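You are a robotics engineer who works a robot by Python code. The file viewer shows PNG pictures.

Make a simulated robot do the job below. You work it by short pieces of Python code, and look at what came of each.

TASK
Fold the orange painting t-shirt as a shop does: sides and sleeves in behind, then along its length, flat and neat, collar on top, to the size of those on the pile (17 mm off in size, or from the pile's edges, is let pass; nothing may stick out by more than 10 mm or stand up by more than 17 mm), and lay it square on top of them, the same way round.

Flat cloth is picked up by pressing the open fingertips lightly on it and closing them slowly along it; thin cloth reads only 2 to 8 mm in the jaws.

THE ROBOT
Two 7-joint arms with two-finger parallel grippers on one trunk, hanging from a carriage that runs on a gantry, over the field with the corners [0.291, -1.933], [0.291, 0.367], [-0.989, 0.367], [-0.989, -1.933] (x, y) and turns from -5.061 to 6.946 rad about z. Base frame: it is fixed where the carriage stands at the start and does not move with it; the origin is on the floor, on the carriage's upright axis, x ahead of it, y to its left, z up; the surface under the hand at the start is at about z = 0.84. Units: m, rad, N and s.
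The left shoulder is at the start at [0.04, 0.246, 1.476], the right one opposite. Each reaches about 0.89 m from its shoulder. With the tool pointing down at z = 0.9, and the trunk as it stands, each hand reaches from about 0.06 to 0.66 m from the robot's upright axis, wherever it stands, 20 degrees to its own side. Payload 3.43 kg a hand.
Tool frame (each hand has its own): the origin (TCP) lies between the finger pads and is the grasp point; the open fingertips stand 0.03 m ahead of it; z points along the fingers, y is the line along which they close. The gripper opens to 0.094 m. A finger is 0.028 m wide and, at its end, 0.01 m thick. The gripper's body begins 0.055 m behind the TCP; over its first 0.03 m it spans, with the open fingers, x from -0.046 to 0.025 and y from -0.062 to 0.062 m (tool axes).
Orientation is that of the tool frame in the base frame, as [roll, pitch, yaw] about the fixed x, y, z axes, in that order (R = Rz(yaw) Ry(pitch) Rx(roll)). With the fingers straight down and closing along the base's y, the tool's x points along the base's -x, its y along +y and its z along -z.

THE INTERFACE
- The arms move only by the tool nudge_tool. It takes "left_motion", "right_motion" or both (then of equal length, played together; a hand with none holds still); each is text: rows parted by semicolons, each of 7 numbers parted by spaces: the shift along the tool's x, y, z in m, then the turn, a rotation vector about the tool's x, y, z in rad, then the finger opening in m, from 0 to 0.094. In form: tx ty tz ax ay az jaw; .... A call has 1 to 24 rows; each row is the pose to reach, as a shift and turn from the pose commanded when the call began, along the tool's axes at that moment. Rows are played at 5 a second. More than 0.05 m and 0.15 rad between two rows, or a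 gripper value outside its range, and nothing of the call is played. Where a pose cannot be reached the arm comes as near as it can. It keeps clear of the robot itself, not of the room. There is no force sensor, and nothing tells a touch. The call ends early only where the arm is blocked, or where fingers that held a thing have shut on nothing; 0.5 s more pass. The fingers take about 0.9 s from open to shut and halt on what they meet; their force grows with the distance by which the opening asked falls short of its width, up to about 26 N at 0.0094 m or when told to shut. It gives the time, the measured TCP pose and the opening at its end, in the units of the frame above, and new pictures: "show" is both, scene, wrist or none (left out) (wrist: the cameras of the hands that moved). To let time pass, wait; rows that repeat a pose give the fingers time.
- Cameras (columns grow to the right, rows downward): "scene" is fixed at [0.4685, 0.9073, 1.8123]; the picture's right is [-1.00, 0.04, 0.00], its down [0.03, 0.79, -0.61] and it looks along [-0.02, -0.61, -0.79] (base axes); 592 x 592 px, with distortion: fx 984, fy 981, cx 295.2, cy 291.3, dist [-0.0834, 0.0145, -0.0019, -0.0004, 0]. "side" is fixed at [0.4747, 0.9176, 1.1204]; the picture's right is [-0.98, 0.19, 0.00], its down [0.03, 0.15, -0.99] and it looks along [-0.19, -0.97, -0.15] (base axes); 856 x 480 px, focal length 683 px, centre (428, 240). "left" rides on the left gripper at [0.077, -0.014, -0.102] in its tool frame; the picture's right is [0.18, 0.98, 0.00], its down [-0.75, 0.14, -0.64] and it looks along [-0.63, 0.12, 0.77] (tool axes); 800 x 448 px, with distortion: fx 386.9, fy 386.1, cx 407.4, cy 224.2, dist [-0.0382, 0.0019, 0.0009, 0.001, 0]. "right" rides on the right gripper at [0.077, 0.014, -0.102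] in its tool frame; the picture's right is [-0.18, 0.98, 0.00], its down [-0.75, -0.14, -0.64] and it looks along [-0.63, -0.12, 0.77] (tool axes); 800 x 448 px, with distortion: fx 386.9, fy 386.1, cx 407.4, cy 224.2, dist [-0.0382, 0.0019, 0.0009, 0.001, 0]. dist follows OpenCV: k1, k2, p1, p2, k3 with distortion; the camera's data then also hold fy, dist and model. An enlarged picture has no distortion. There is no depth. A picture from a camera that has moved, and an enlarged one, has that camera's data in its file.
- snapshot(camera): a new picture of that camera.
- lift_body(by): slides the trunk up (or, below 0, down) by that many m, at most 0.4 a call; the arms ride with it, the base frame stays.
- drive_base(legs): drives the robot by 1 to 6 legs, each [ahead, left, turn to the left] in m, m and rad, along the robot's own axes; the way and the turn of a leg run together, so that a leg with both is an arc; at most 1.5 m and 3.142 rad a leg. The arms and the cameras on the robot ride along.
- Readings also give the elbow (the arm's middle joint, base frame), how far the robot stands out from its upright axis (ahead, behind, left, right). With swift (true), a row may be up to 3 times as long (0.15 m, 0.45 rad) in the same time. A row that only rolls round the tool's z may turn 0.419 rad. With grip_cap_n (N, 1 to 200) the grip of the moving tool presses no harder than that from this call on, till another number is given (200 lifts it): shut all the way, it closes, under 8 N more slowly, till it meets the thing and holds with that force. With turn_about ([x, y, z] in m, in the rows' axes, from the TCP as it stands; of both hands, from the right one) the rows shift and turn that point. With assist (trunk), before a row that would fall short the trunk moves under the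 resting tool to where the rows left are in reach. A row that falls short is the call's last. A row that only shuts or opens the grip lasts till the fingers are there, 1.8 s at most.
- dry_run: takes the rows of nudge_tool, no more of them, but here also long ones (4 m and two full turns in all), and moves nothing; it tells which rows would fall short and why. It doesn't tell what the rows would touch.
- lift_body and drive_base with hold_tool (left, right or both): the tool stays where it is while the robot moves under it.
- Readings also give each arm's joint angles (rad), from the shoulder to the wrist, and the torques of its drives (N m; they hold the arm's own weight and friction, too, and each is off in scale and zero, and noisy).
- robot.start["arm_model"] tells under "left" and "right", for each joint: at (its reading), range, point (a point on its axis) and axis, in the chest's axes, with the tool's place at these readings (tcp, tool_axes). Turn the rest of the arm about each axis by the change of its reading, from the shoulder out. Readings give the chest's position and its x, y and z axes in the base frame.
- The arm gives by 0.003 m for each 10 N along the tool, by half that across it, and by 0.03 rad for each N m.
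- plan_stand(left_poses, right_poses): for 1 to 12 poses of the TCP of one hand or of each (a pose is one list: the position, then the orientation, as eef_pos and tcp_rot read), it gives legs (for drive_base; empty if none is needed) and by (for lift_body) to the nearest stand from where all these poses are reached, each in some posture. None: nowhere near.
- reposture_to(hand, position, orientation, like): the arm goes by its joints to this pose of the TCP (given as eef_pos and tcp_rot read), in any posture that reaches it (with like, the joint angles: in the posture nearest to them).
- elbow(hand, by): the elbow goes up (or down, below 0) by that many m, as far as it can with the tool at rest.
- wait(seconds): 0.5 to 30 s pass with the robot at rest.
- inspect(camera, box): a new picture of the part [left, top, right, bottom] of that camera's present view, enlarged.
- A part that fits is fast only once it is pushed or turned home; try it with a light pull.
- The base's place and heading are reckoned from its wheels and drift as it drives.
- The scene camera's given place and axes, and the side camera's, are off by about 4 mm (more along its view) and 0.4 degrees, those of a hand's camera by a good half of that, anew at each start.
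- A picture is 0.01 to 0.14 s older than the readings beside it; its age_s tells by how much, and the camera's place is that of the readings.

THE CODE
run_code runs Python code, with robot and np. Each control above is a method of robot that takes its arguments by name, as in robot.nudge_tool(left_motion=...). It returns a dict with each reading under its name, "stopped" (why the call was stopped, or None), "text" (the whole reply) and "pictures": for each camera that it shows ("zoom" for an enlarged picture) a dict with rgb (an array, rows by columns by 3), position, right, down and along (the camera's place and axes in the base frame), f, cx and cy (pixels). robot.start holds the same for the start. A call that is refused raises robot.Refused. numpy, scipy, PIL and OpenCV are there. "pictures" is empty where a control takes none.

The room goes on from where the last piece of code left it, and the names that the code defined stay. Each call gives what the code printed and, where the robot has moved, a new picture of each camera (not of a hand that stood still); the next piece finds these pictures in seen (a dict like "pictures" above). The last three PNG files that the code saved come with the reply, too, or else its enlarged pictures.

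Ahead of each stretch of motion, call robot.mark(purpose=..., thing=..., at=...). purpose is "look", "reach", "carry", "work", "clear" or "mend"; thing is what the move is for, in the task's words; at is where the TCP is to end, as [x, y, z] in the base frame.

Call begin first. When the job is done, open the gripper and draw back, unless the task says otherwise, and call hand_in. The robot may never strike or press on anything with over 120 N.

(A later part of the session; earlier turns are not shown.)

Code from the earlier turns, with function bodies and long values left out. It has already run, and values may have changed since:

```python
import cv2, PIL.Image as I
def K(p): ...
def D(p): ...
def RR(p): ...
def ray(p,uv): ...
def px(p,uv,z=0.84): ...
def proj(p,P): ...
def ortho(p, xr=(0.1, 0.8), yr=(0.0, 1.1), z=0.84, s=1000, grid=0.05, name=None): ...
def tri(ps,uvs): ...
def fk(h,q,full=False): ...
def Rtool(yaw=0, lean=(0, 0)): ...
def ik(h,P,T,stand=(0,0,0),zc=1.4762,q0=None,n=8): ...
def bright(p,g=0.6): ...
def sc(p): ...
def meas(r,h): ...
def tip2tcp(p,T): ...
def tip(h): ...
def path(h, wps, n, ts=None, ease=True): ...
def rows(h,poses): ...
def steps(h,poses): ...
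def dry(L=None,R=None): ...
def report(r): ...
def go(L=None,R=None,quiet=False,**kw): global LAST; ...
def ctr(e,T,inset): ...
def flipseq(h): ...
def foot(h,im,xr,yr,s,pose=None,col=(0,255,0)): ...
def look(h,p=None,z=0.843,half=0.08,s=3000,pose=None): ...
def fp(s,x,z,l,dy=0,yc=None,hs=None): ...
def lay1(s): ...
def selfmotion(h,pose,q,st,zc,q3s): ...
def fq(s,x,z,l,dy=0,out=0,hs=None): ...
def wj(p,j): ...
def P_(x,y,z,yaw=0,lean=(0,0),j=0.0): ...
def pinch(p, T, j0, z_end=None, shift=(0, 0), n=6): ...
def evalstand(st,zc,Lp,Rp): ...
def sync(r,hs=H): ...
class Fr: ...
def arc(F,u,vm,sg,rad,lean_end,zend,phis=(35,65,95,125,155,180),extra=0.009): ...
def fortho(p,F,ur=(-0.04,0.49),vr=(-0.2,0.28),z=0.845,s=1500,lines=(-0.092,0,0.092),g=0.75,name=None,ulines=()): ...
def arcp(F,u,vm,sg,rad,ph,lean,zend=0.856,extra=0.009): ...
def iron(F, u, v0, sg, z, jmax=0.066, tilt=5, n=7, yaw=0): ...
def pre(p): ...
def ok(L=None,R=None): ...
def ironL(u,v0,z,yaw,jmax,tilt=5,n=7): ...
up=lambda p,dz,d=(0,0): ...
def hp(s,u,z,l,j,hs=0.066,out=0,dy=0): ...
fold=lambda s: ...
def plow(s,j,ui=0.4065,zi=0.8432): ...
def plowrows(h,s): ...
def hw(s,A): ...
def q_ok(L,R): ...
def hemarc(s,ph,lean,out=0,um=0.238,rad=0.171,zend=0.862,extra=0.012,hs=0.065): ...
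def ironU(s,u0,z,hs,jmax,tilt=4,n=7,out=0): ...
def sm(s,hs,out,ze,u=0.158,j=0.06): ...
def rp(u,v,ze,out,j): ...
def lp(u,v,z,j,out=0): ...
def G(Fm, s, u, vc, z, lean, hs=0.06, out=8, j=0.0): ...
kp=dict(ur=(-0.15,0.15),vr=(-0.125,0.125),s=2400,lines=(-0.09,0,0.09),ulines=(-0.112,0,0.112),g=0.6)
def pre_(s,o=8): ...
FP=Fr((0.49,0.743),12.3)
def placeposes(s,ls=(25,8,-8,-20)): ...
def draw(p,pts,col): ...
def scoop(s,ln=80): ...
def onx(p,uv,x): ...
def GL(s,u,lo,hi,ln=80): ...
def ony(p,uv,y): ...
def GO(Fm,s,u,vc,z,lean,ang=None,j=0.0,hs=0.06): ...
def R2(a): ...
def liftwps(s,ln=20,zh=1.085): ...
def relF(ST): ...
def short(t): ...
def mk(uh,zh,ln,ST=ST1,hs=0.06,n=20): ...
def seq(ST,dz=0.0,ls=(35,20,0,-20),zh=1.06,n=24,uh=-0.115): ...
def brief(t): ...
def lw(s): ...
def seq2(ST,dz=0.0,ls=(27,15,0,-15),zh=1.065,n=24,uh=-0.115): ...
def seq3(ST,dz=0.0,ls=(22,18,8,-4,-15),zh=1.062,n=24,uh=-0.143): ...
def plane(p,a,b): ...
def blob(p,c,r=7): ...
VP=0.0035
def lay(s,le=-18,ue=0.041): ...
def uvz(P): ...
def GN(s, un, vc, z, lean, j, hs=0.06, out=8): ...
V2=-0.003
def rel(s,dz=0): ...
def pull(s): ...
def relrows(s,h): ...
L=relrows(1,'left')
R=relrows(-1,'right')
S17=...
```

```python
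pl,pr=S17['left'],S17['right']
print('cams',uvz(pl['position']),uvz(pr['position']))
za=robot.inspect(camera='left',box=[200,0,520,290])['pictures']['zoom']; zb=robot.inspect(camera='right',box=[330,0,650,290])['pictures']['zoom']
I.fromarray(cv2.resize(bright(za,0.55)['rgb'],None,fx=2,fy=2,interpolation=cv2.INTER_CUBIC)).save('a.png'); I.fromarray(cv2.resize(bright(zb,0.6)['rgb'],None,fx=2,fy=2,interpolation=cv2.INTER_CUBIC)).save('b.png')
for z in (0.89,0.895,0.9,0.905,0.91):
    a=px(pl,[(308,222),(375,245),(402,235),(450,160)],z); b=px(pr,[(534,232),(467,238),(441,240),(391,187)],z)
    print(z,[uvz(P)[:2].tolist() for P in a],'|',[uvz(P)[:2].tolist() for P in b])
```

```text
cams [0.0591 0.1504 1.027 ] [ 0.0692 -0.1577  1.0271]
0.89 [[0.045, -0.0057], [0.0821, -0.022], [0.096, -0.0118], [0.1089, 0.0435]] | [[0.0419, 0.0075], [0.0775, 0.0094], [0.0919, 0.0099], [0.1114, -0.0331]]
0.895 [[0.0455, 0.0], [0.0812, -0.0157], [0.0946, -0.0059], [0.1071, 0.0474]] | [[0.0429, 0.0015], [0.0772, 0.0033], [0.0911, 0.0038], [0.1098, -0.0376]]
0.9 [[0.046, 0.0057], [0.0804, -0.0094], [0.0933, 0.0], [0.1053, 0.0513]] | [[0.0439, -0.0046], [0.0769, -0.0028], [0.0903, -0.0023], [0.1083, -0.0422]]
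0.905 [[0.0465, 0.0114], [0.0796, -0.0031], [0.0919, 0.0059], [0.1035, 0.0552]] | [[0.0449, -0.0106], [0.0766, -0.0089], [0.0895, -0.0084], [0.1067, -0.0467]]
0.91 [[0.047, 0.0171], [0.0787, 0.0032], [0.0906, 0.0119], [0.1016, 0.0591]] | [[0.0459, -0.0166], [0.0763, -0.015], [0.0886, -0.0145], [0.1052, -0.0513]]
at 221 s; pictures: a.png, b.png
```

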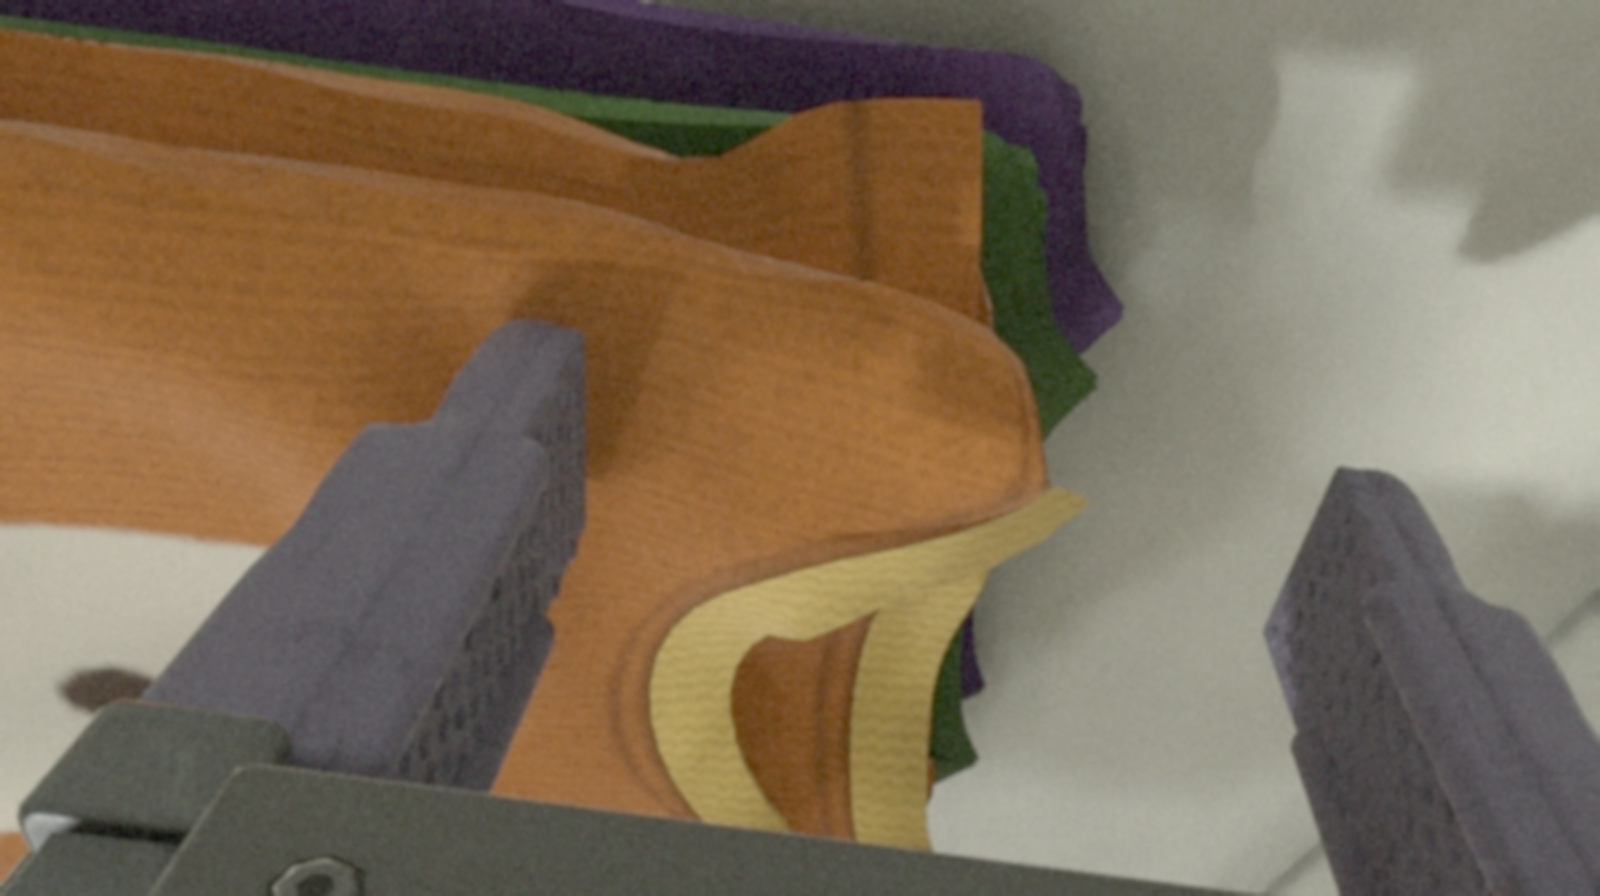

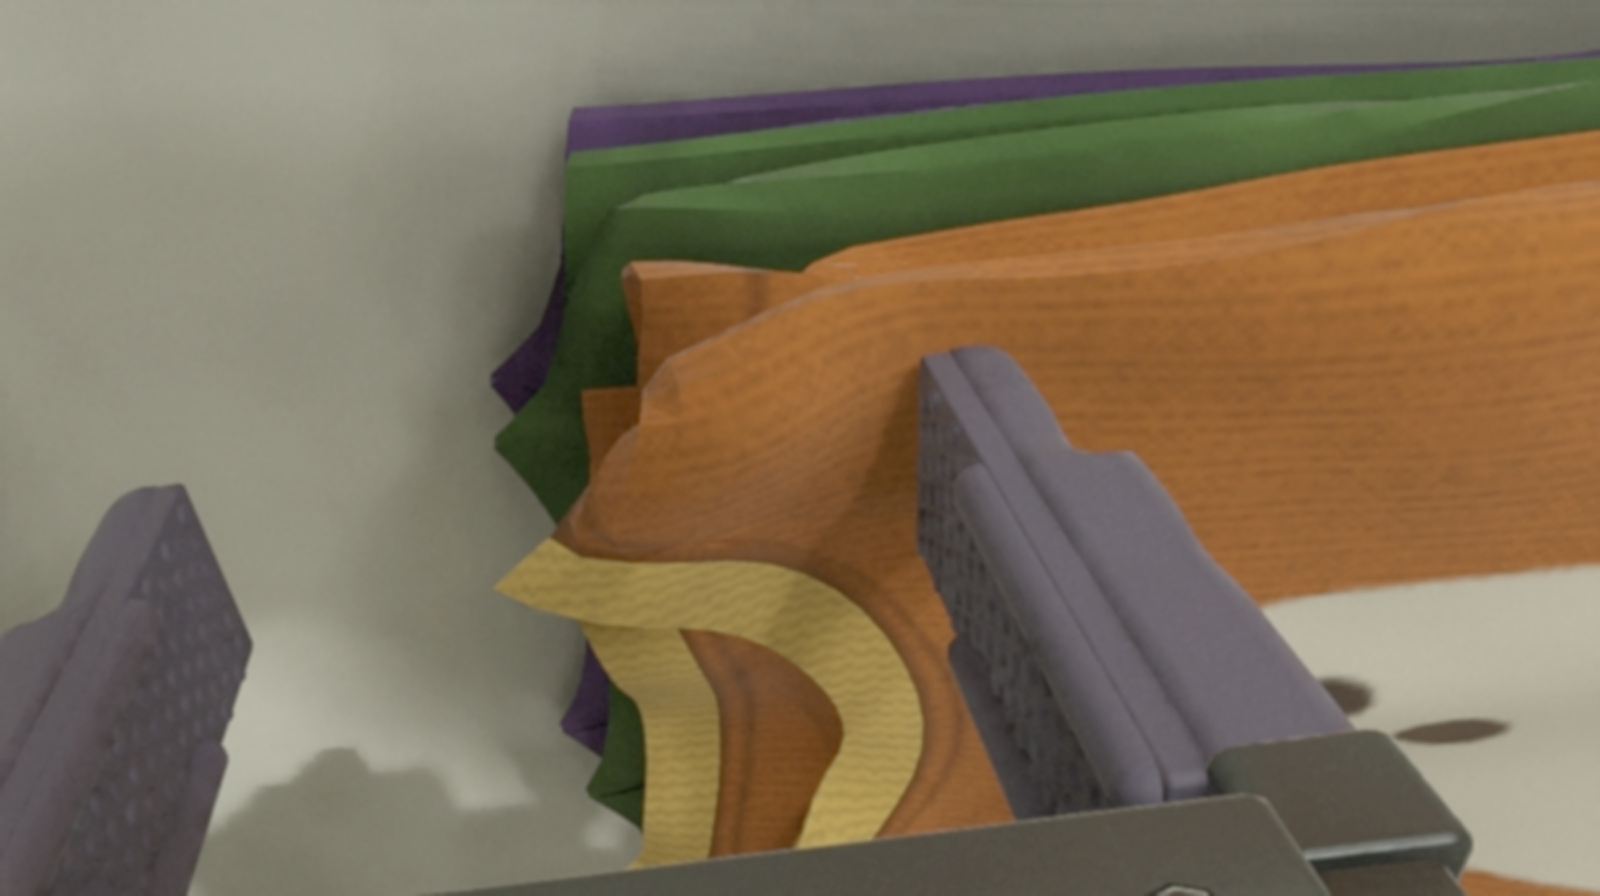

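```python
V3=0.001
def GP(s,u,z,j,hs=0.068,lean=0,out=5): return G(FP,s,u,V3,z,lean,hs,out,j)
def wpp(s): return [GP(s,0.062,0.915,0.045),GP(s,0.060,0.903,0.040),GP(s,0.060,0.886,0.040)]
L=path('left',wpp(1),9,[4,6,9]); R=path('right',wpp(-1),9,[4,6,9])
if ok(L,R):
    robot.mark(purpose='work',thing='orange painting t-shirt',at=[float(v) for v in (tip2tcp(*L[-1][:2])+tip2tcp(*R[-1][:2]))/2])
    r=go(L,R,show='wrist'); S18=r['pictures']
```

```text
left max step [0.009 0.037]
right max step [0.009 0.037]
every row is in reach
t 223.1 stopped None chest [0.2469, 0.3664, 1.5211]
left tip [0.5351 0.8241 0.8901] err mm [1.3 0.9 4.1] rot err [-0.     0.004 -0.002] jaw 0.0405 q [0.56, 0.106, -0.377, 0.764, -0.949, -1.114, -0.927] tq [21.44, 0.01, 1.38, 5.2, 0.54, 0.16, 0.08]
right tip [0.5638 0.6906 0.8889] err mm [0.9 0.2 2.9] rot err [ 0.002 -0.     0.005] jaw 0.0401 q [0.379, -0.073, -0.634, 1.009, -0.616, -1.215, 0.161] tq [13.63, -4.2, 1.79, 6.24, 0.24, 0.41, -0.16]
at 224 s; pictures: scene, right, left, side
```

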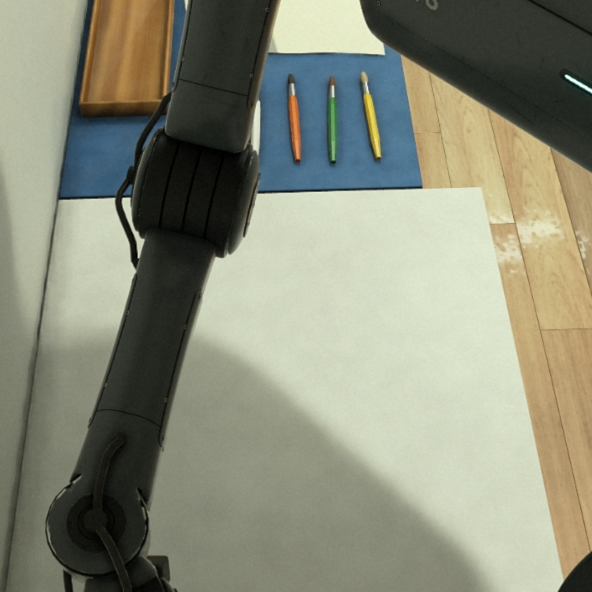

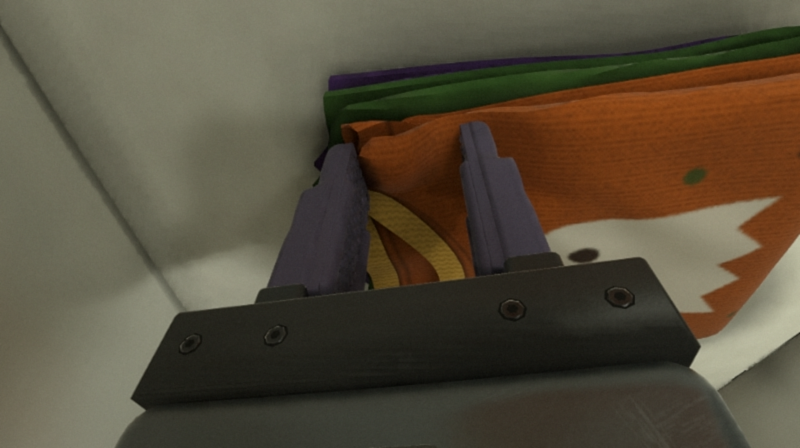

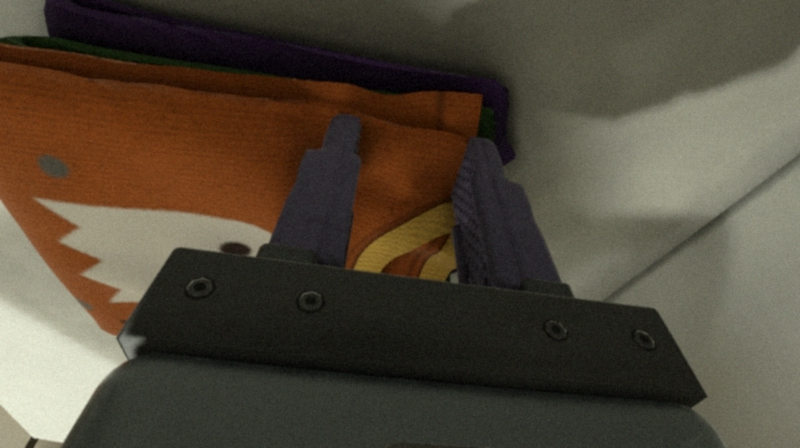

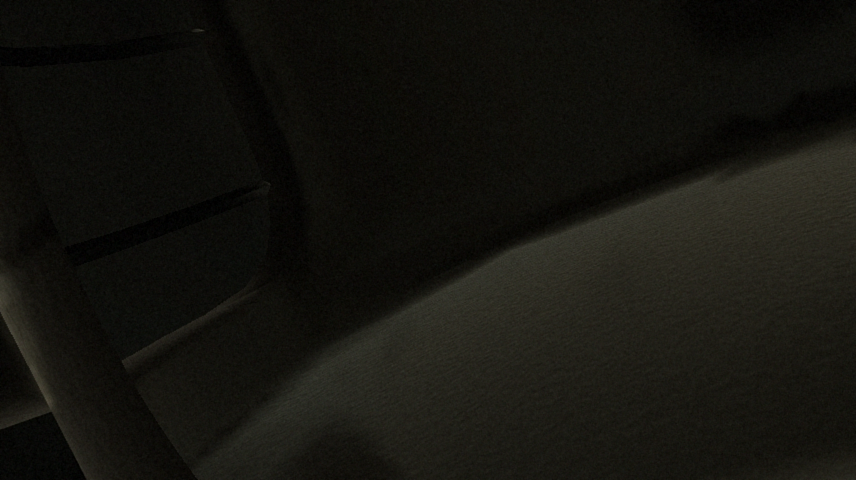

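```python
def wpp(s): return [GP(s,0.058,0.912,0.040),GP(s,0.02,0.945,0.040),GP(s,-0.06,0.945,0.040,lean=4)]
L=path('left',wpp(1),9,[2.5,5,9]); R=path('right',wpp(-1),9,[2.5,5,9])
if ok(L,R):
    robot.mark(purpose='reach',thing='orange painting t-shirt',at=[float(v) for v in (tip2tcp(*L[-1][:2])+tip2tcp(*R[-1][:2]))/2])
    r=go(L,R,show='wrist'); S19=r['pictures']
    a=fortho(S19['left'],FP,z=0.9,**kp); b=fortho(S19['right'],FP,z=0.9,**kp)
    I.fromarray(np.hstack([a,b])).save('a.png')
```

```text
left max step [0.028 0.022]
right max step [0.028 0.022]
every row is in reach
t 226.0 stopped None chest [0.2469, 0.3664, 1.5213]
left tip [0.4161 0.7981 0.945 ] err mm [-0.7  0.5 -0. ] rot err [ 0.001 -0.004 -0.001] jaw 0.0403 q [0.108, -0.096, 0.312, 1.484, -1.445, -1.583, -0.949] tq [16.3, -0.14, -1.31, 7.97, 0.02, 0.0, 0.12]
right tip [0.4462 0.664  0.9456] err mm [ 0.4 -0.7  0.6] rot err [-0.002 -0.005  0.003] jaw 0.0395 q [0.187, -0.047, -0.846, 1.431, -0.604, -1.475, 0.393] tq [10.22, -7.37, 1.49, 8.05, 0.01, 0.19, -0.24]
at 226 s; pictures: scene, right, left, side, a.png
```

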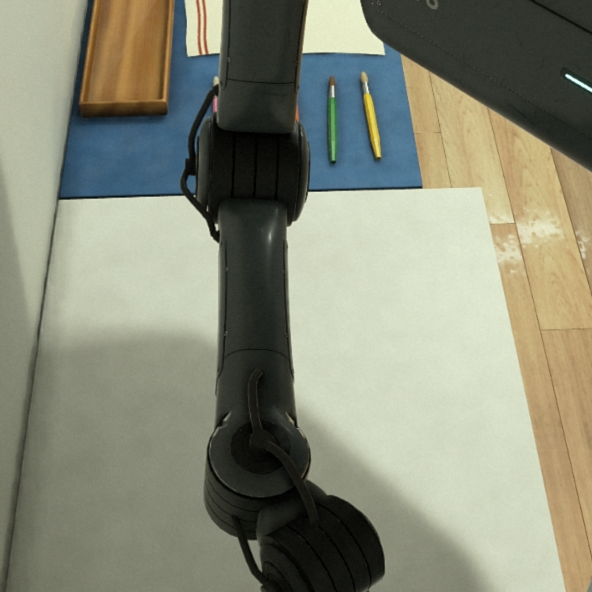

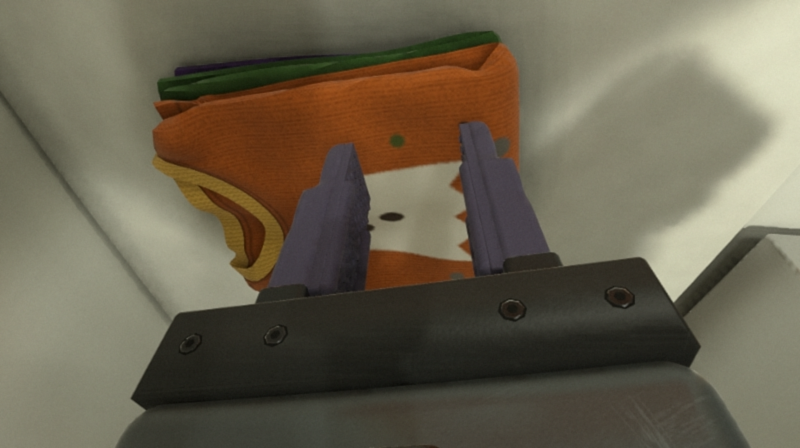

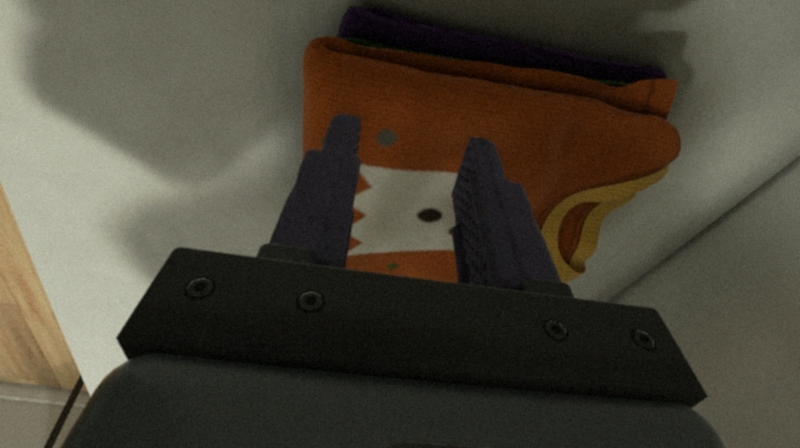

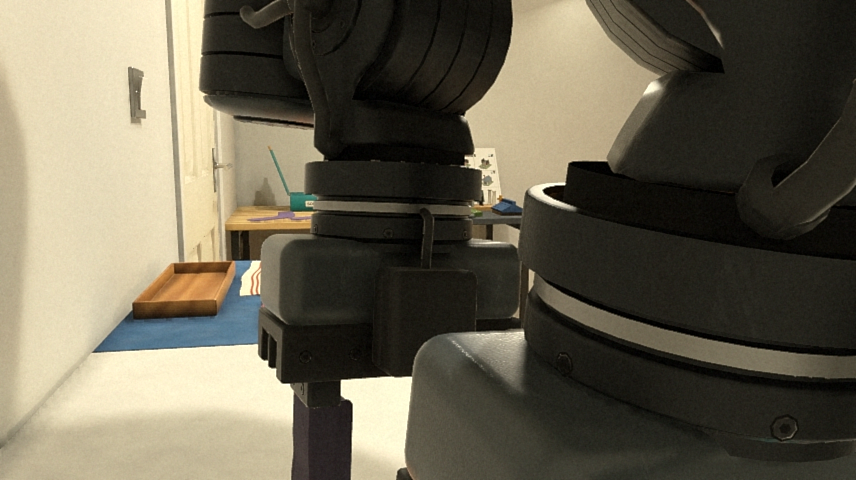

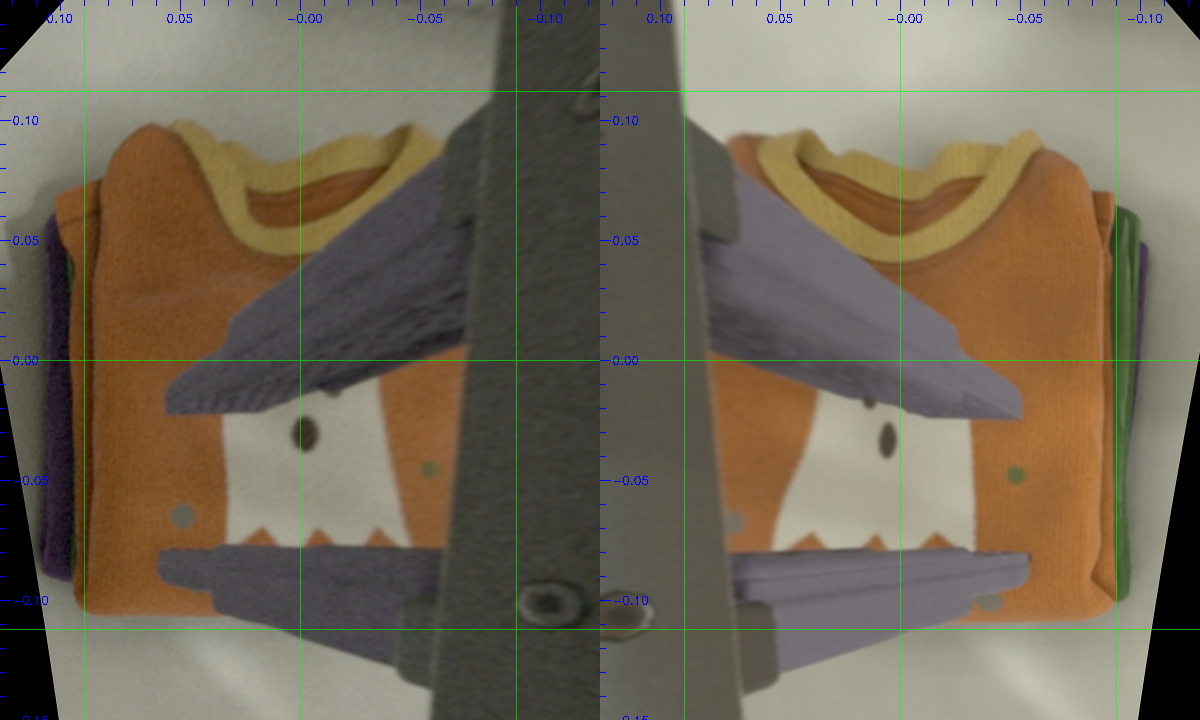

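```python
pl,pr=S19['left'],S19['right']
print('cams',uvz(pl['position']),uvz(pr['position']))
zl=robot.inspect(camera='left',box=[500,60,720,300])['pictures']['zoom']; zr=robot.inspect(camera='right',box=[120,60,340,300])['pictures']['zoom']
zl2=robot.inspect(camera='left',box=[280,0,500,290])['pictures']['zoom']; zr2=robot.inspect(camera='right',box=[330,10,550,300])['pictures']['zoom']
def x2(p,g=0.55): return cv2.resize(bright(p,g)['rgb'],None,fx=2,fy=2,interpolation=cv2.INTER_CUBIC)
I.fromarray(x2(zl)).save('a.png'); I.fromarray(x2(zr)).save('b.png')
pairs={'mouth':((429,215),(391,217)),'notch L':((371,187),(459,245)),'notch mid':((366,216),(456,216)),'notch R':((362,242),(450,185)),
 'blue spot':((386,137),(457,276)),'green spot':((393,266),(397,141))}
for k,(a,b) in pairs.items():
    P,e=tri([pl,pr],[a,b]); print(k,uvz(P),np.round(e[0],4))
```

```text
cams [-0.0838  0.1569  1.0688] [-0.0834 -0.1549  1.07  ]
mouth [-0.0334  0.0022  0.904 ] 0.001
notch L [-0.0713  0.0247  0.9107] 0.0017
notch mid [-0.0716  0.0013  0.909 ] 0.0018
notch R [-0.0711 -0.0218  0.9086] 0.0013
blue spot [-0.0676  0.0562  0.9104] 0.0013
green spot [-0.0473 -0.0496  0.9033] 0.0014
at 226 s; pictures: a.png, b.png
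```

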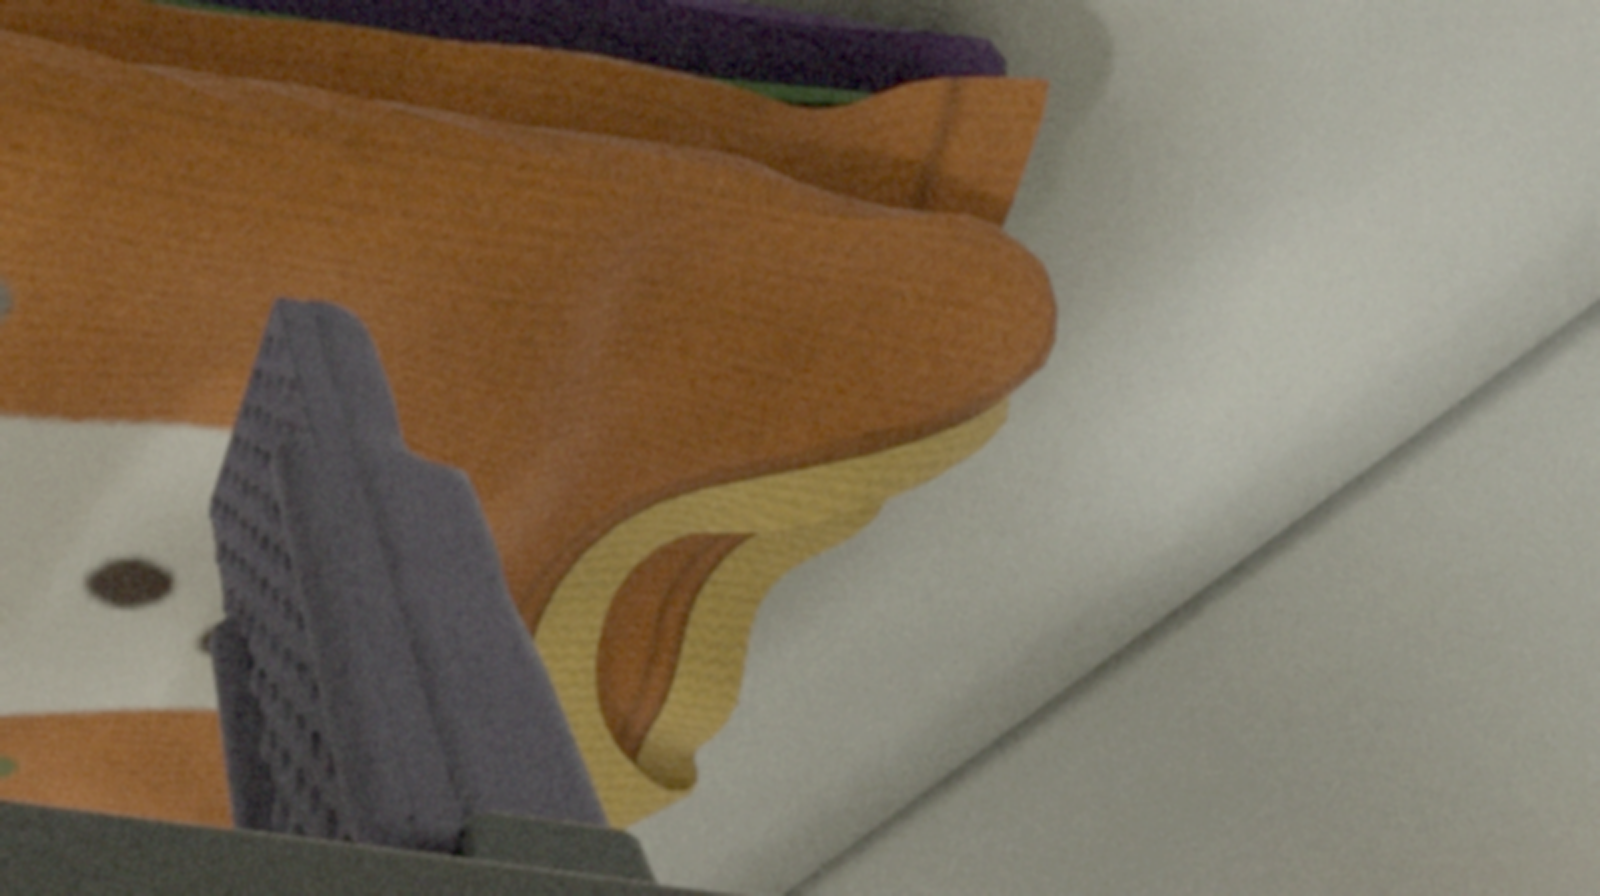

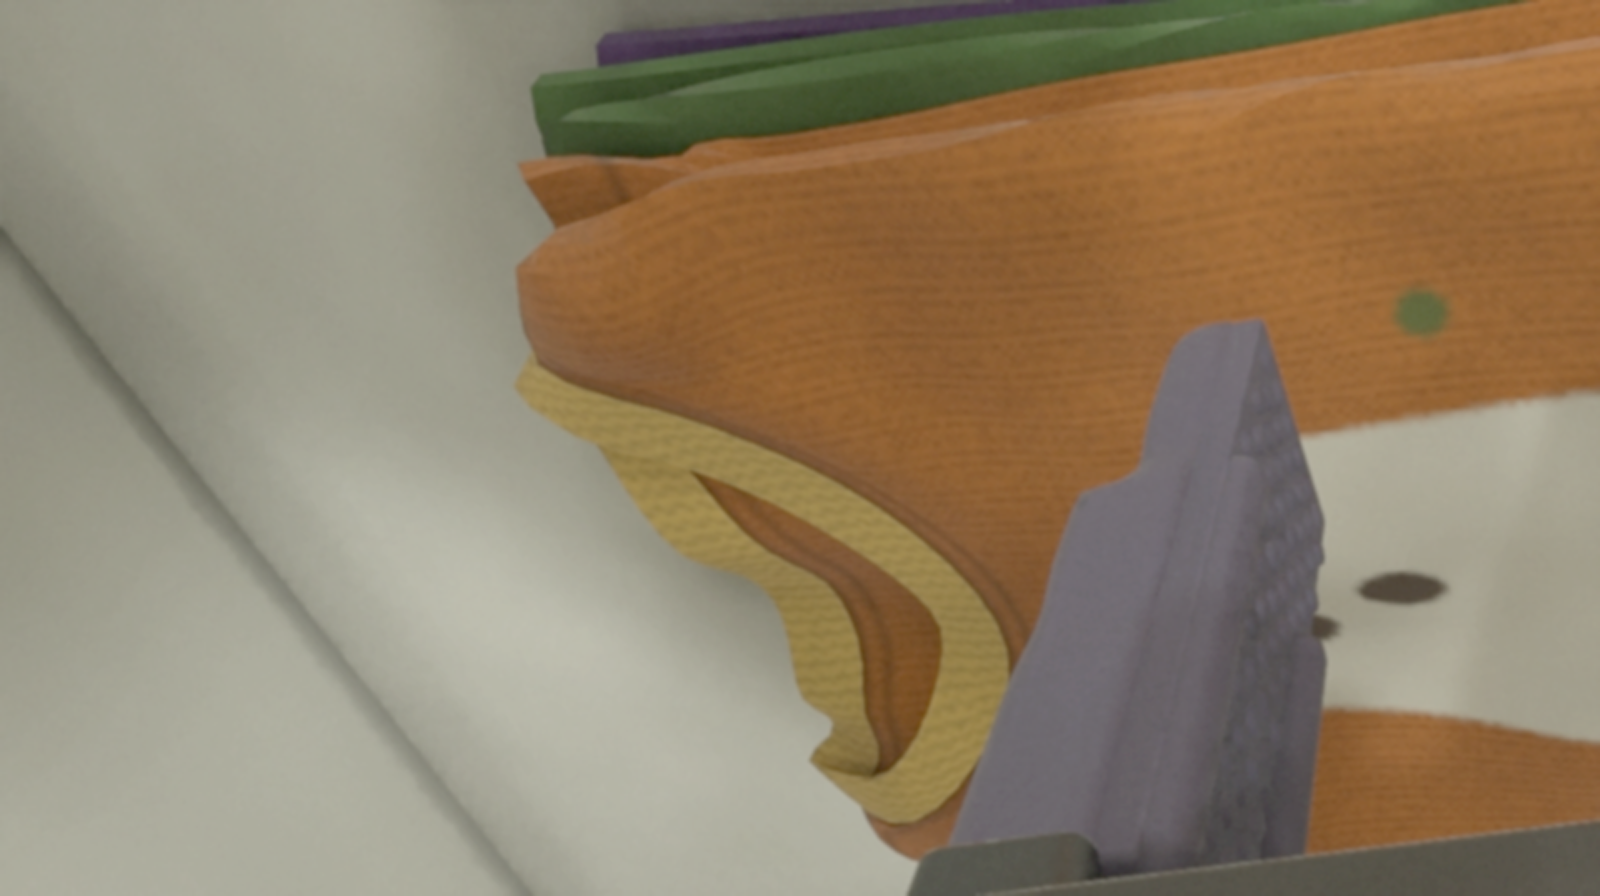

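```python
def t2(pa,a,pb,b,k=2):
    P,e=tri([pa,pb],[np.array(a)/k,np.array(b)/k]); return uvz(P),round(float(e[0]),4)
print('left tip',t2(zl,(1000,428),zr,(812,762)))
print('right tip',t2(zl,(695,785),zr,(517,384)))
print('collar junction R',t2(zl,(636,758),zr,(692,472)))
print('collar junction L',t2(zl,(755,534),zr,(882,772)))
print('front collar',t2(zl,(598,655),zr,(940,640)))
# hem corners and pile corners, from two views of the same hand
print('hem L',t2(zl,np.array((1047,82))/2,S17['left'],(418,29),1))
print('hem R',t2(zr,np.array((521,163))/2,S17['right'],(437,82),1))
print('green R corner',t2(zr,np.array((537,78))/2,S17['right'],(416,46),1))
print('purple R corner',t2(zr,np.array((600,37))/2,S17['right'],(417,31),1))
print('shoulder R',t2(zr,np.array((518,266))/2,S17['right'],(447,113),1))
I.fromarray(x2(zl2)).save('a.png'); I.fromarray(x2(zr2,0.6)).save('b.png')
```

```text
left tip (array([0.1048, 0.0467, 0.8941]), 0.0017)
right tip (array([ 0.1042, -0.0508,  0.8932]), 0.0016)
collar junction R (array([ 0.0788, -0.0348,  0.9007]), 0.0019)
collar junction L (array([0.0684, 0.029 , 0.91  ]), 0.0034)
front collar (array([0.0492, 0.001 , 0.9087]), 0.0024)
hem L (array([0.0839, 0.0963, 0.8827]), 0.0003)
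hem R (array([ 0.0825, -0.0828,  0.8853]), 0.0005)
green R corner (array([ 0.0918, -0.0868,  0.8606]), 0.0002)
purple R corner (array([ 0.0929, -0.085 ,  0.8402]), 0.0003)
shoulder R (array([ 0.0793, -0.0759,  0.9003]), 0.0011)
at 226 s; pictures: a.png, b.png
```

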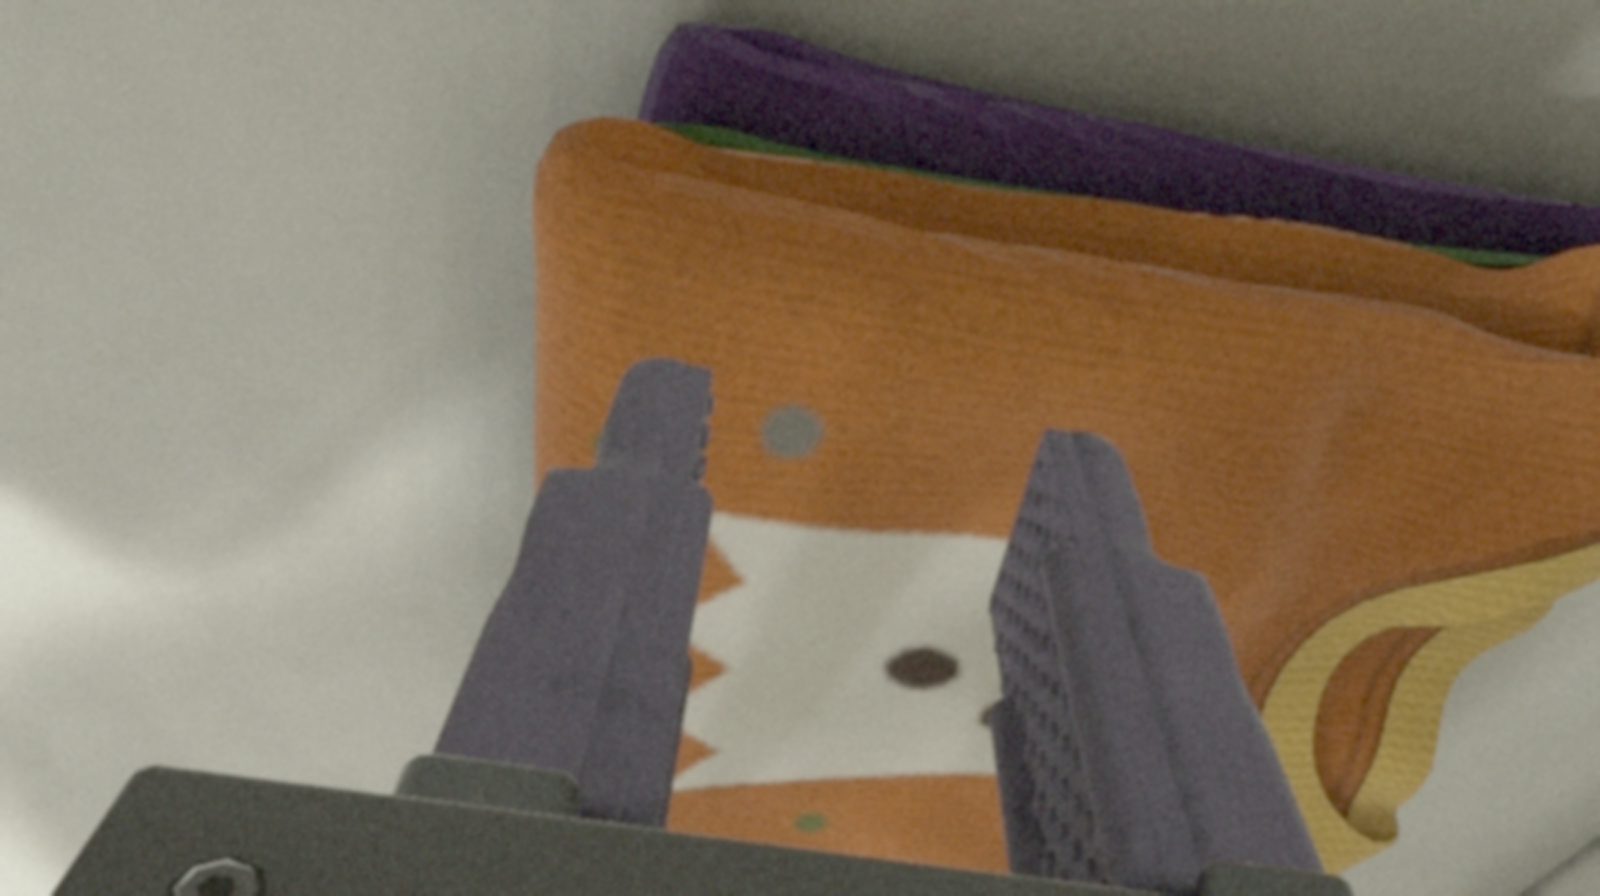

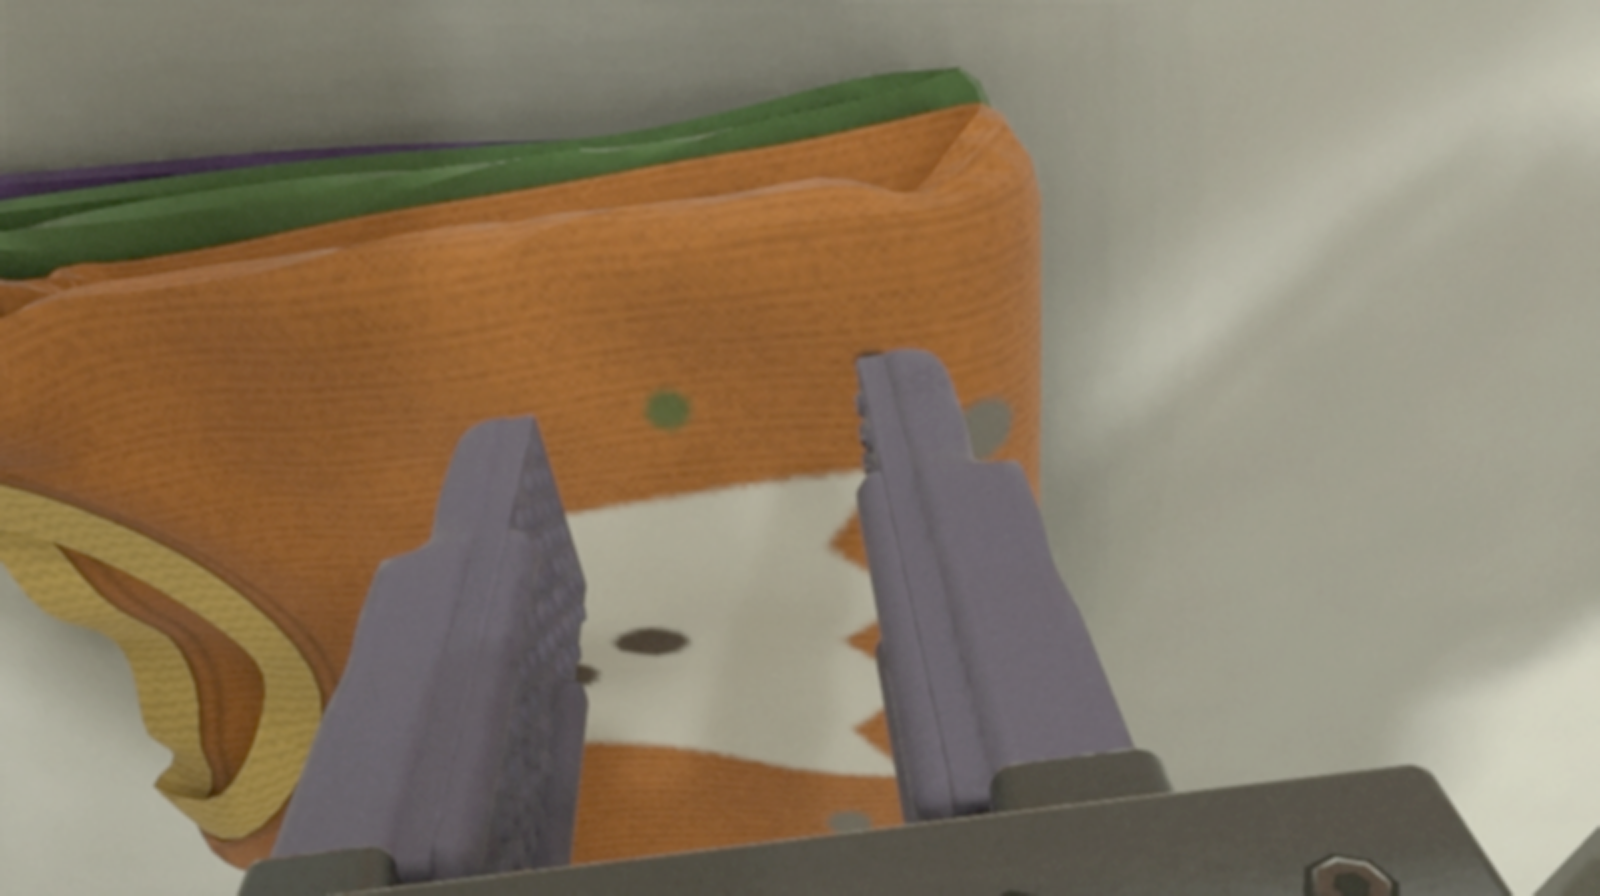

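```python
def wpp(s): return [GP(s,-0.075,0.918,0.036,lean=0),GP(s,-0.076,0.8865,0.036)]
L=path('left',wpp(1),7,[3,7]); R=path('right',wpp(-1),7,[3,7]); L+=[L[-1]]*3; R+=[R[-1]]*3
if ok(L,R):
    robot.mark(purpose='work',thing='orange painting t-shirt',at=[float(v) for v in (tip2tcp(*L[-1][:2])+tip2tcp(*R[-1][:2]))/2])
    r=go(L,R,show='wrist'); S20=r['pictures']
    a=fortho(S20['left'],FP,z=0.89,**kp); b=fortho(S20['right'],FP,z=0.89,**kp)
    I.fromarray(np.hstack([a,b])).save('a.png')
```

```text
left max step [0.011 0.028]
right max step [0.011 0.028]
every row is in reach
t 228.0 stopped None chest [0.2469, 0.3666, 1.5215]
left tip [0.4019 0.796  0.8902] err mm [0.7 1.8 3.7] rot err [-0.001 -0.004 -0.001] jaw 0.0361 q [0.077, 0.093, 0.049, 1.358, -1.103, -1.386, -1.056] tq [11.13, 1.98, 0.72, 5.21, 0.25, -0.05, 0.06]
right tip [0.4303 0.6622 0.89  ] err mm [0.2 0.7 3.5] rot err [ 0.005 -0.001  0.002] jaw 0.0365 q [0.211, -0.056, -0.89, 1.246, -0.546, -1.292, 0.37] tq [8.95, -3.9, 1.19, 5.71, 0.17, 0.12, -0.19]
at 228 s; pictures: scene, right, left, side, a.png
```

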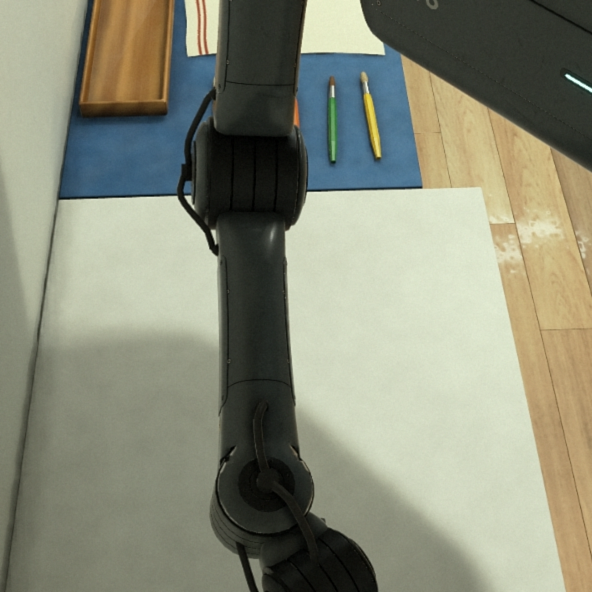

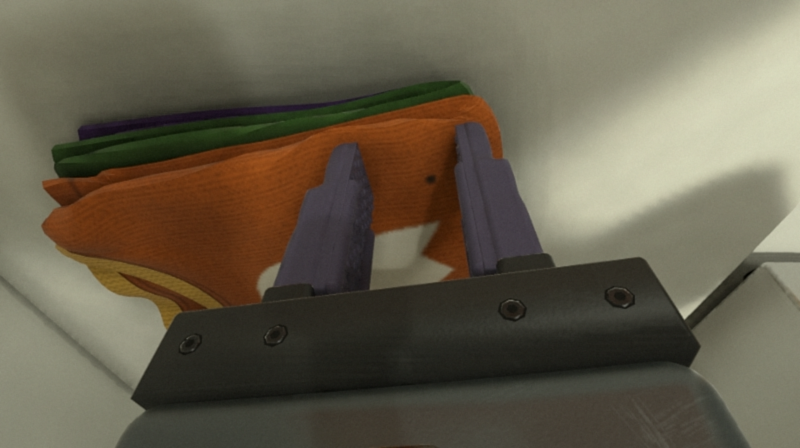

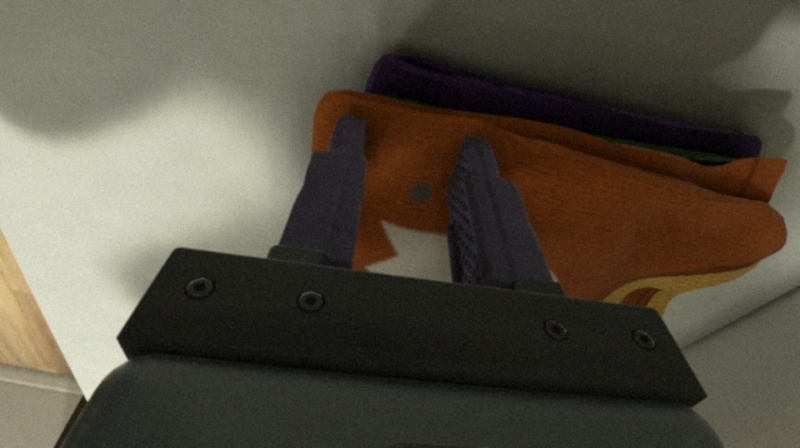

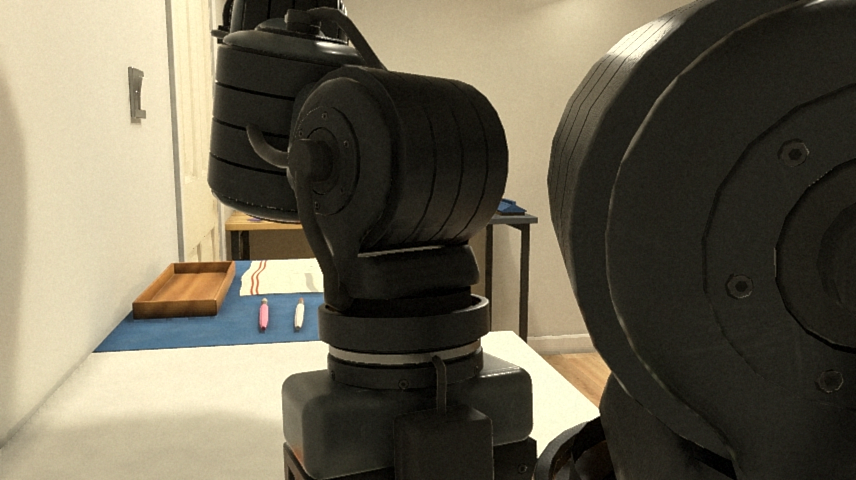

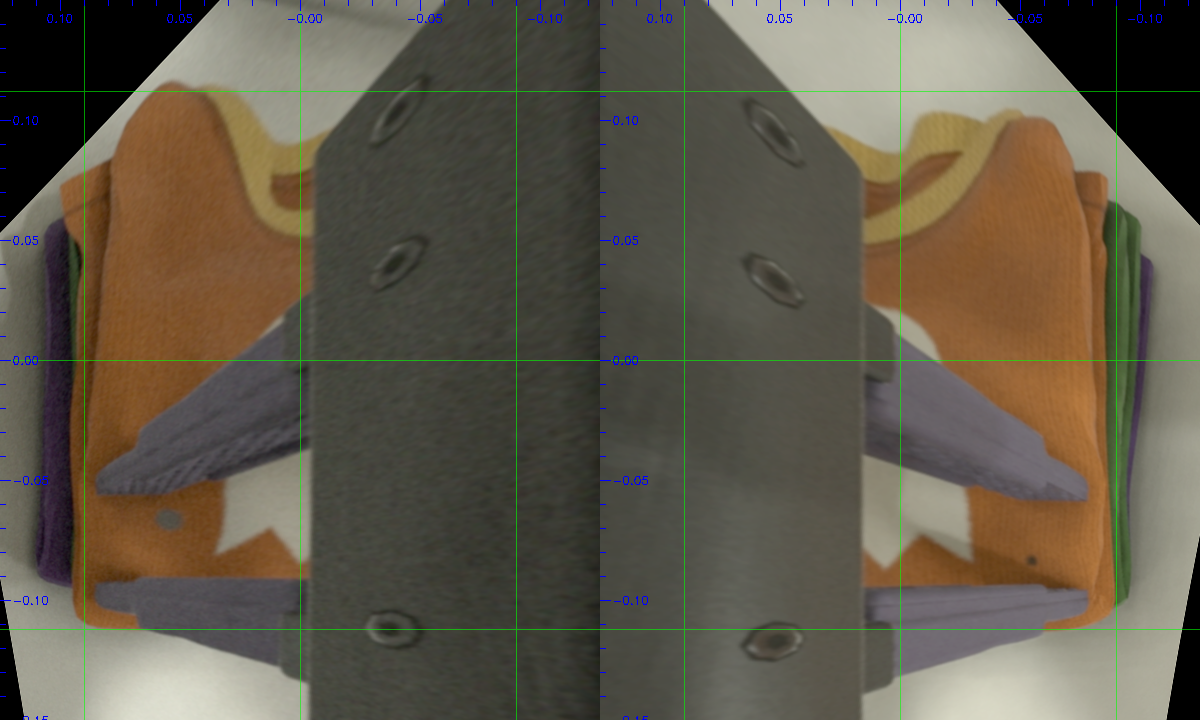

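```python
def wpp(s): return [GP(s,-0.075,0.918,0.036,lean=0),GP(s,-0.06,0.95,0.094,lean=4)]
L=path('left',wpp(1),7,[3,7]); R=path('right',wpp(-1),7,[3,7])
if ok(L,R):
    robot.mark(purpose='clear',thing='orange painting t-shirt',at=[float(v) for v in (tip2tcp(*L[-1][:2])+tip2tcp(*R[-1][:2]))/2])
    r=go(L,R,show='none'); 
    pl=robot.snapshot(camera='left')['pictures']['left']; pr=robot.snapshot(camera='right')['pictures']['right']; S21={'left':pl,'right':pr}
    a=fortho(pl,FP,z=0.9,**kp); b=fortho(pr,FP,z=0.9,**kp)
    I.fromarray(np.hstack([a,b])).save('a.png')
```

```text
left max step [0.012 0.021]
right max step [0.012 0.021]
every row is in reach
t 230.0 stopped None chest [0.2468, 0.3662, 1.5209]
left tip [0.4163 0.7981 0.9502] err mm [-0.3  0.5  0.2] rot err [-0.001  0.003  0.   ] jaw 0.094 q [0.072, -0.152, 0.335, 1.553, -1.223, -1.634, -1.194] tq [16.19, -1.58, -1.19, 8.82, -0.23, 0.01, -0.01]
right tip [0.4451 0.6635 0.9499] err mm [-0.6 -1.2 -0.1] rot err [-0.003 -0.002  0.001] jaw 0.094 q [0.176, -0.052, -0.833, 1.445, -0.607, -1.491, 0.386] tq [11.58, -7.39, 1.47, 8.11, 0.14, 0.04, -0.23]
at 230 s; pictures: scene, right, left, side, a.png
```

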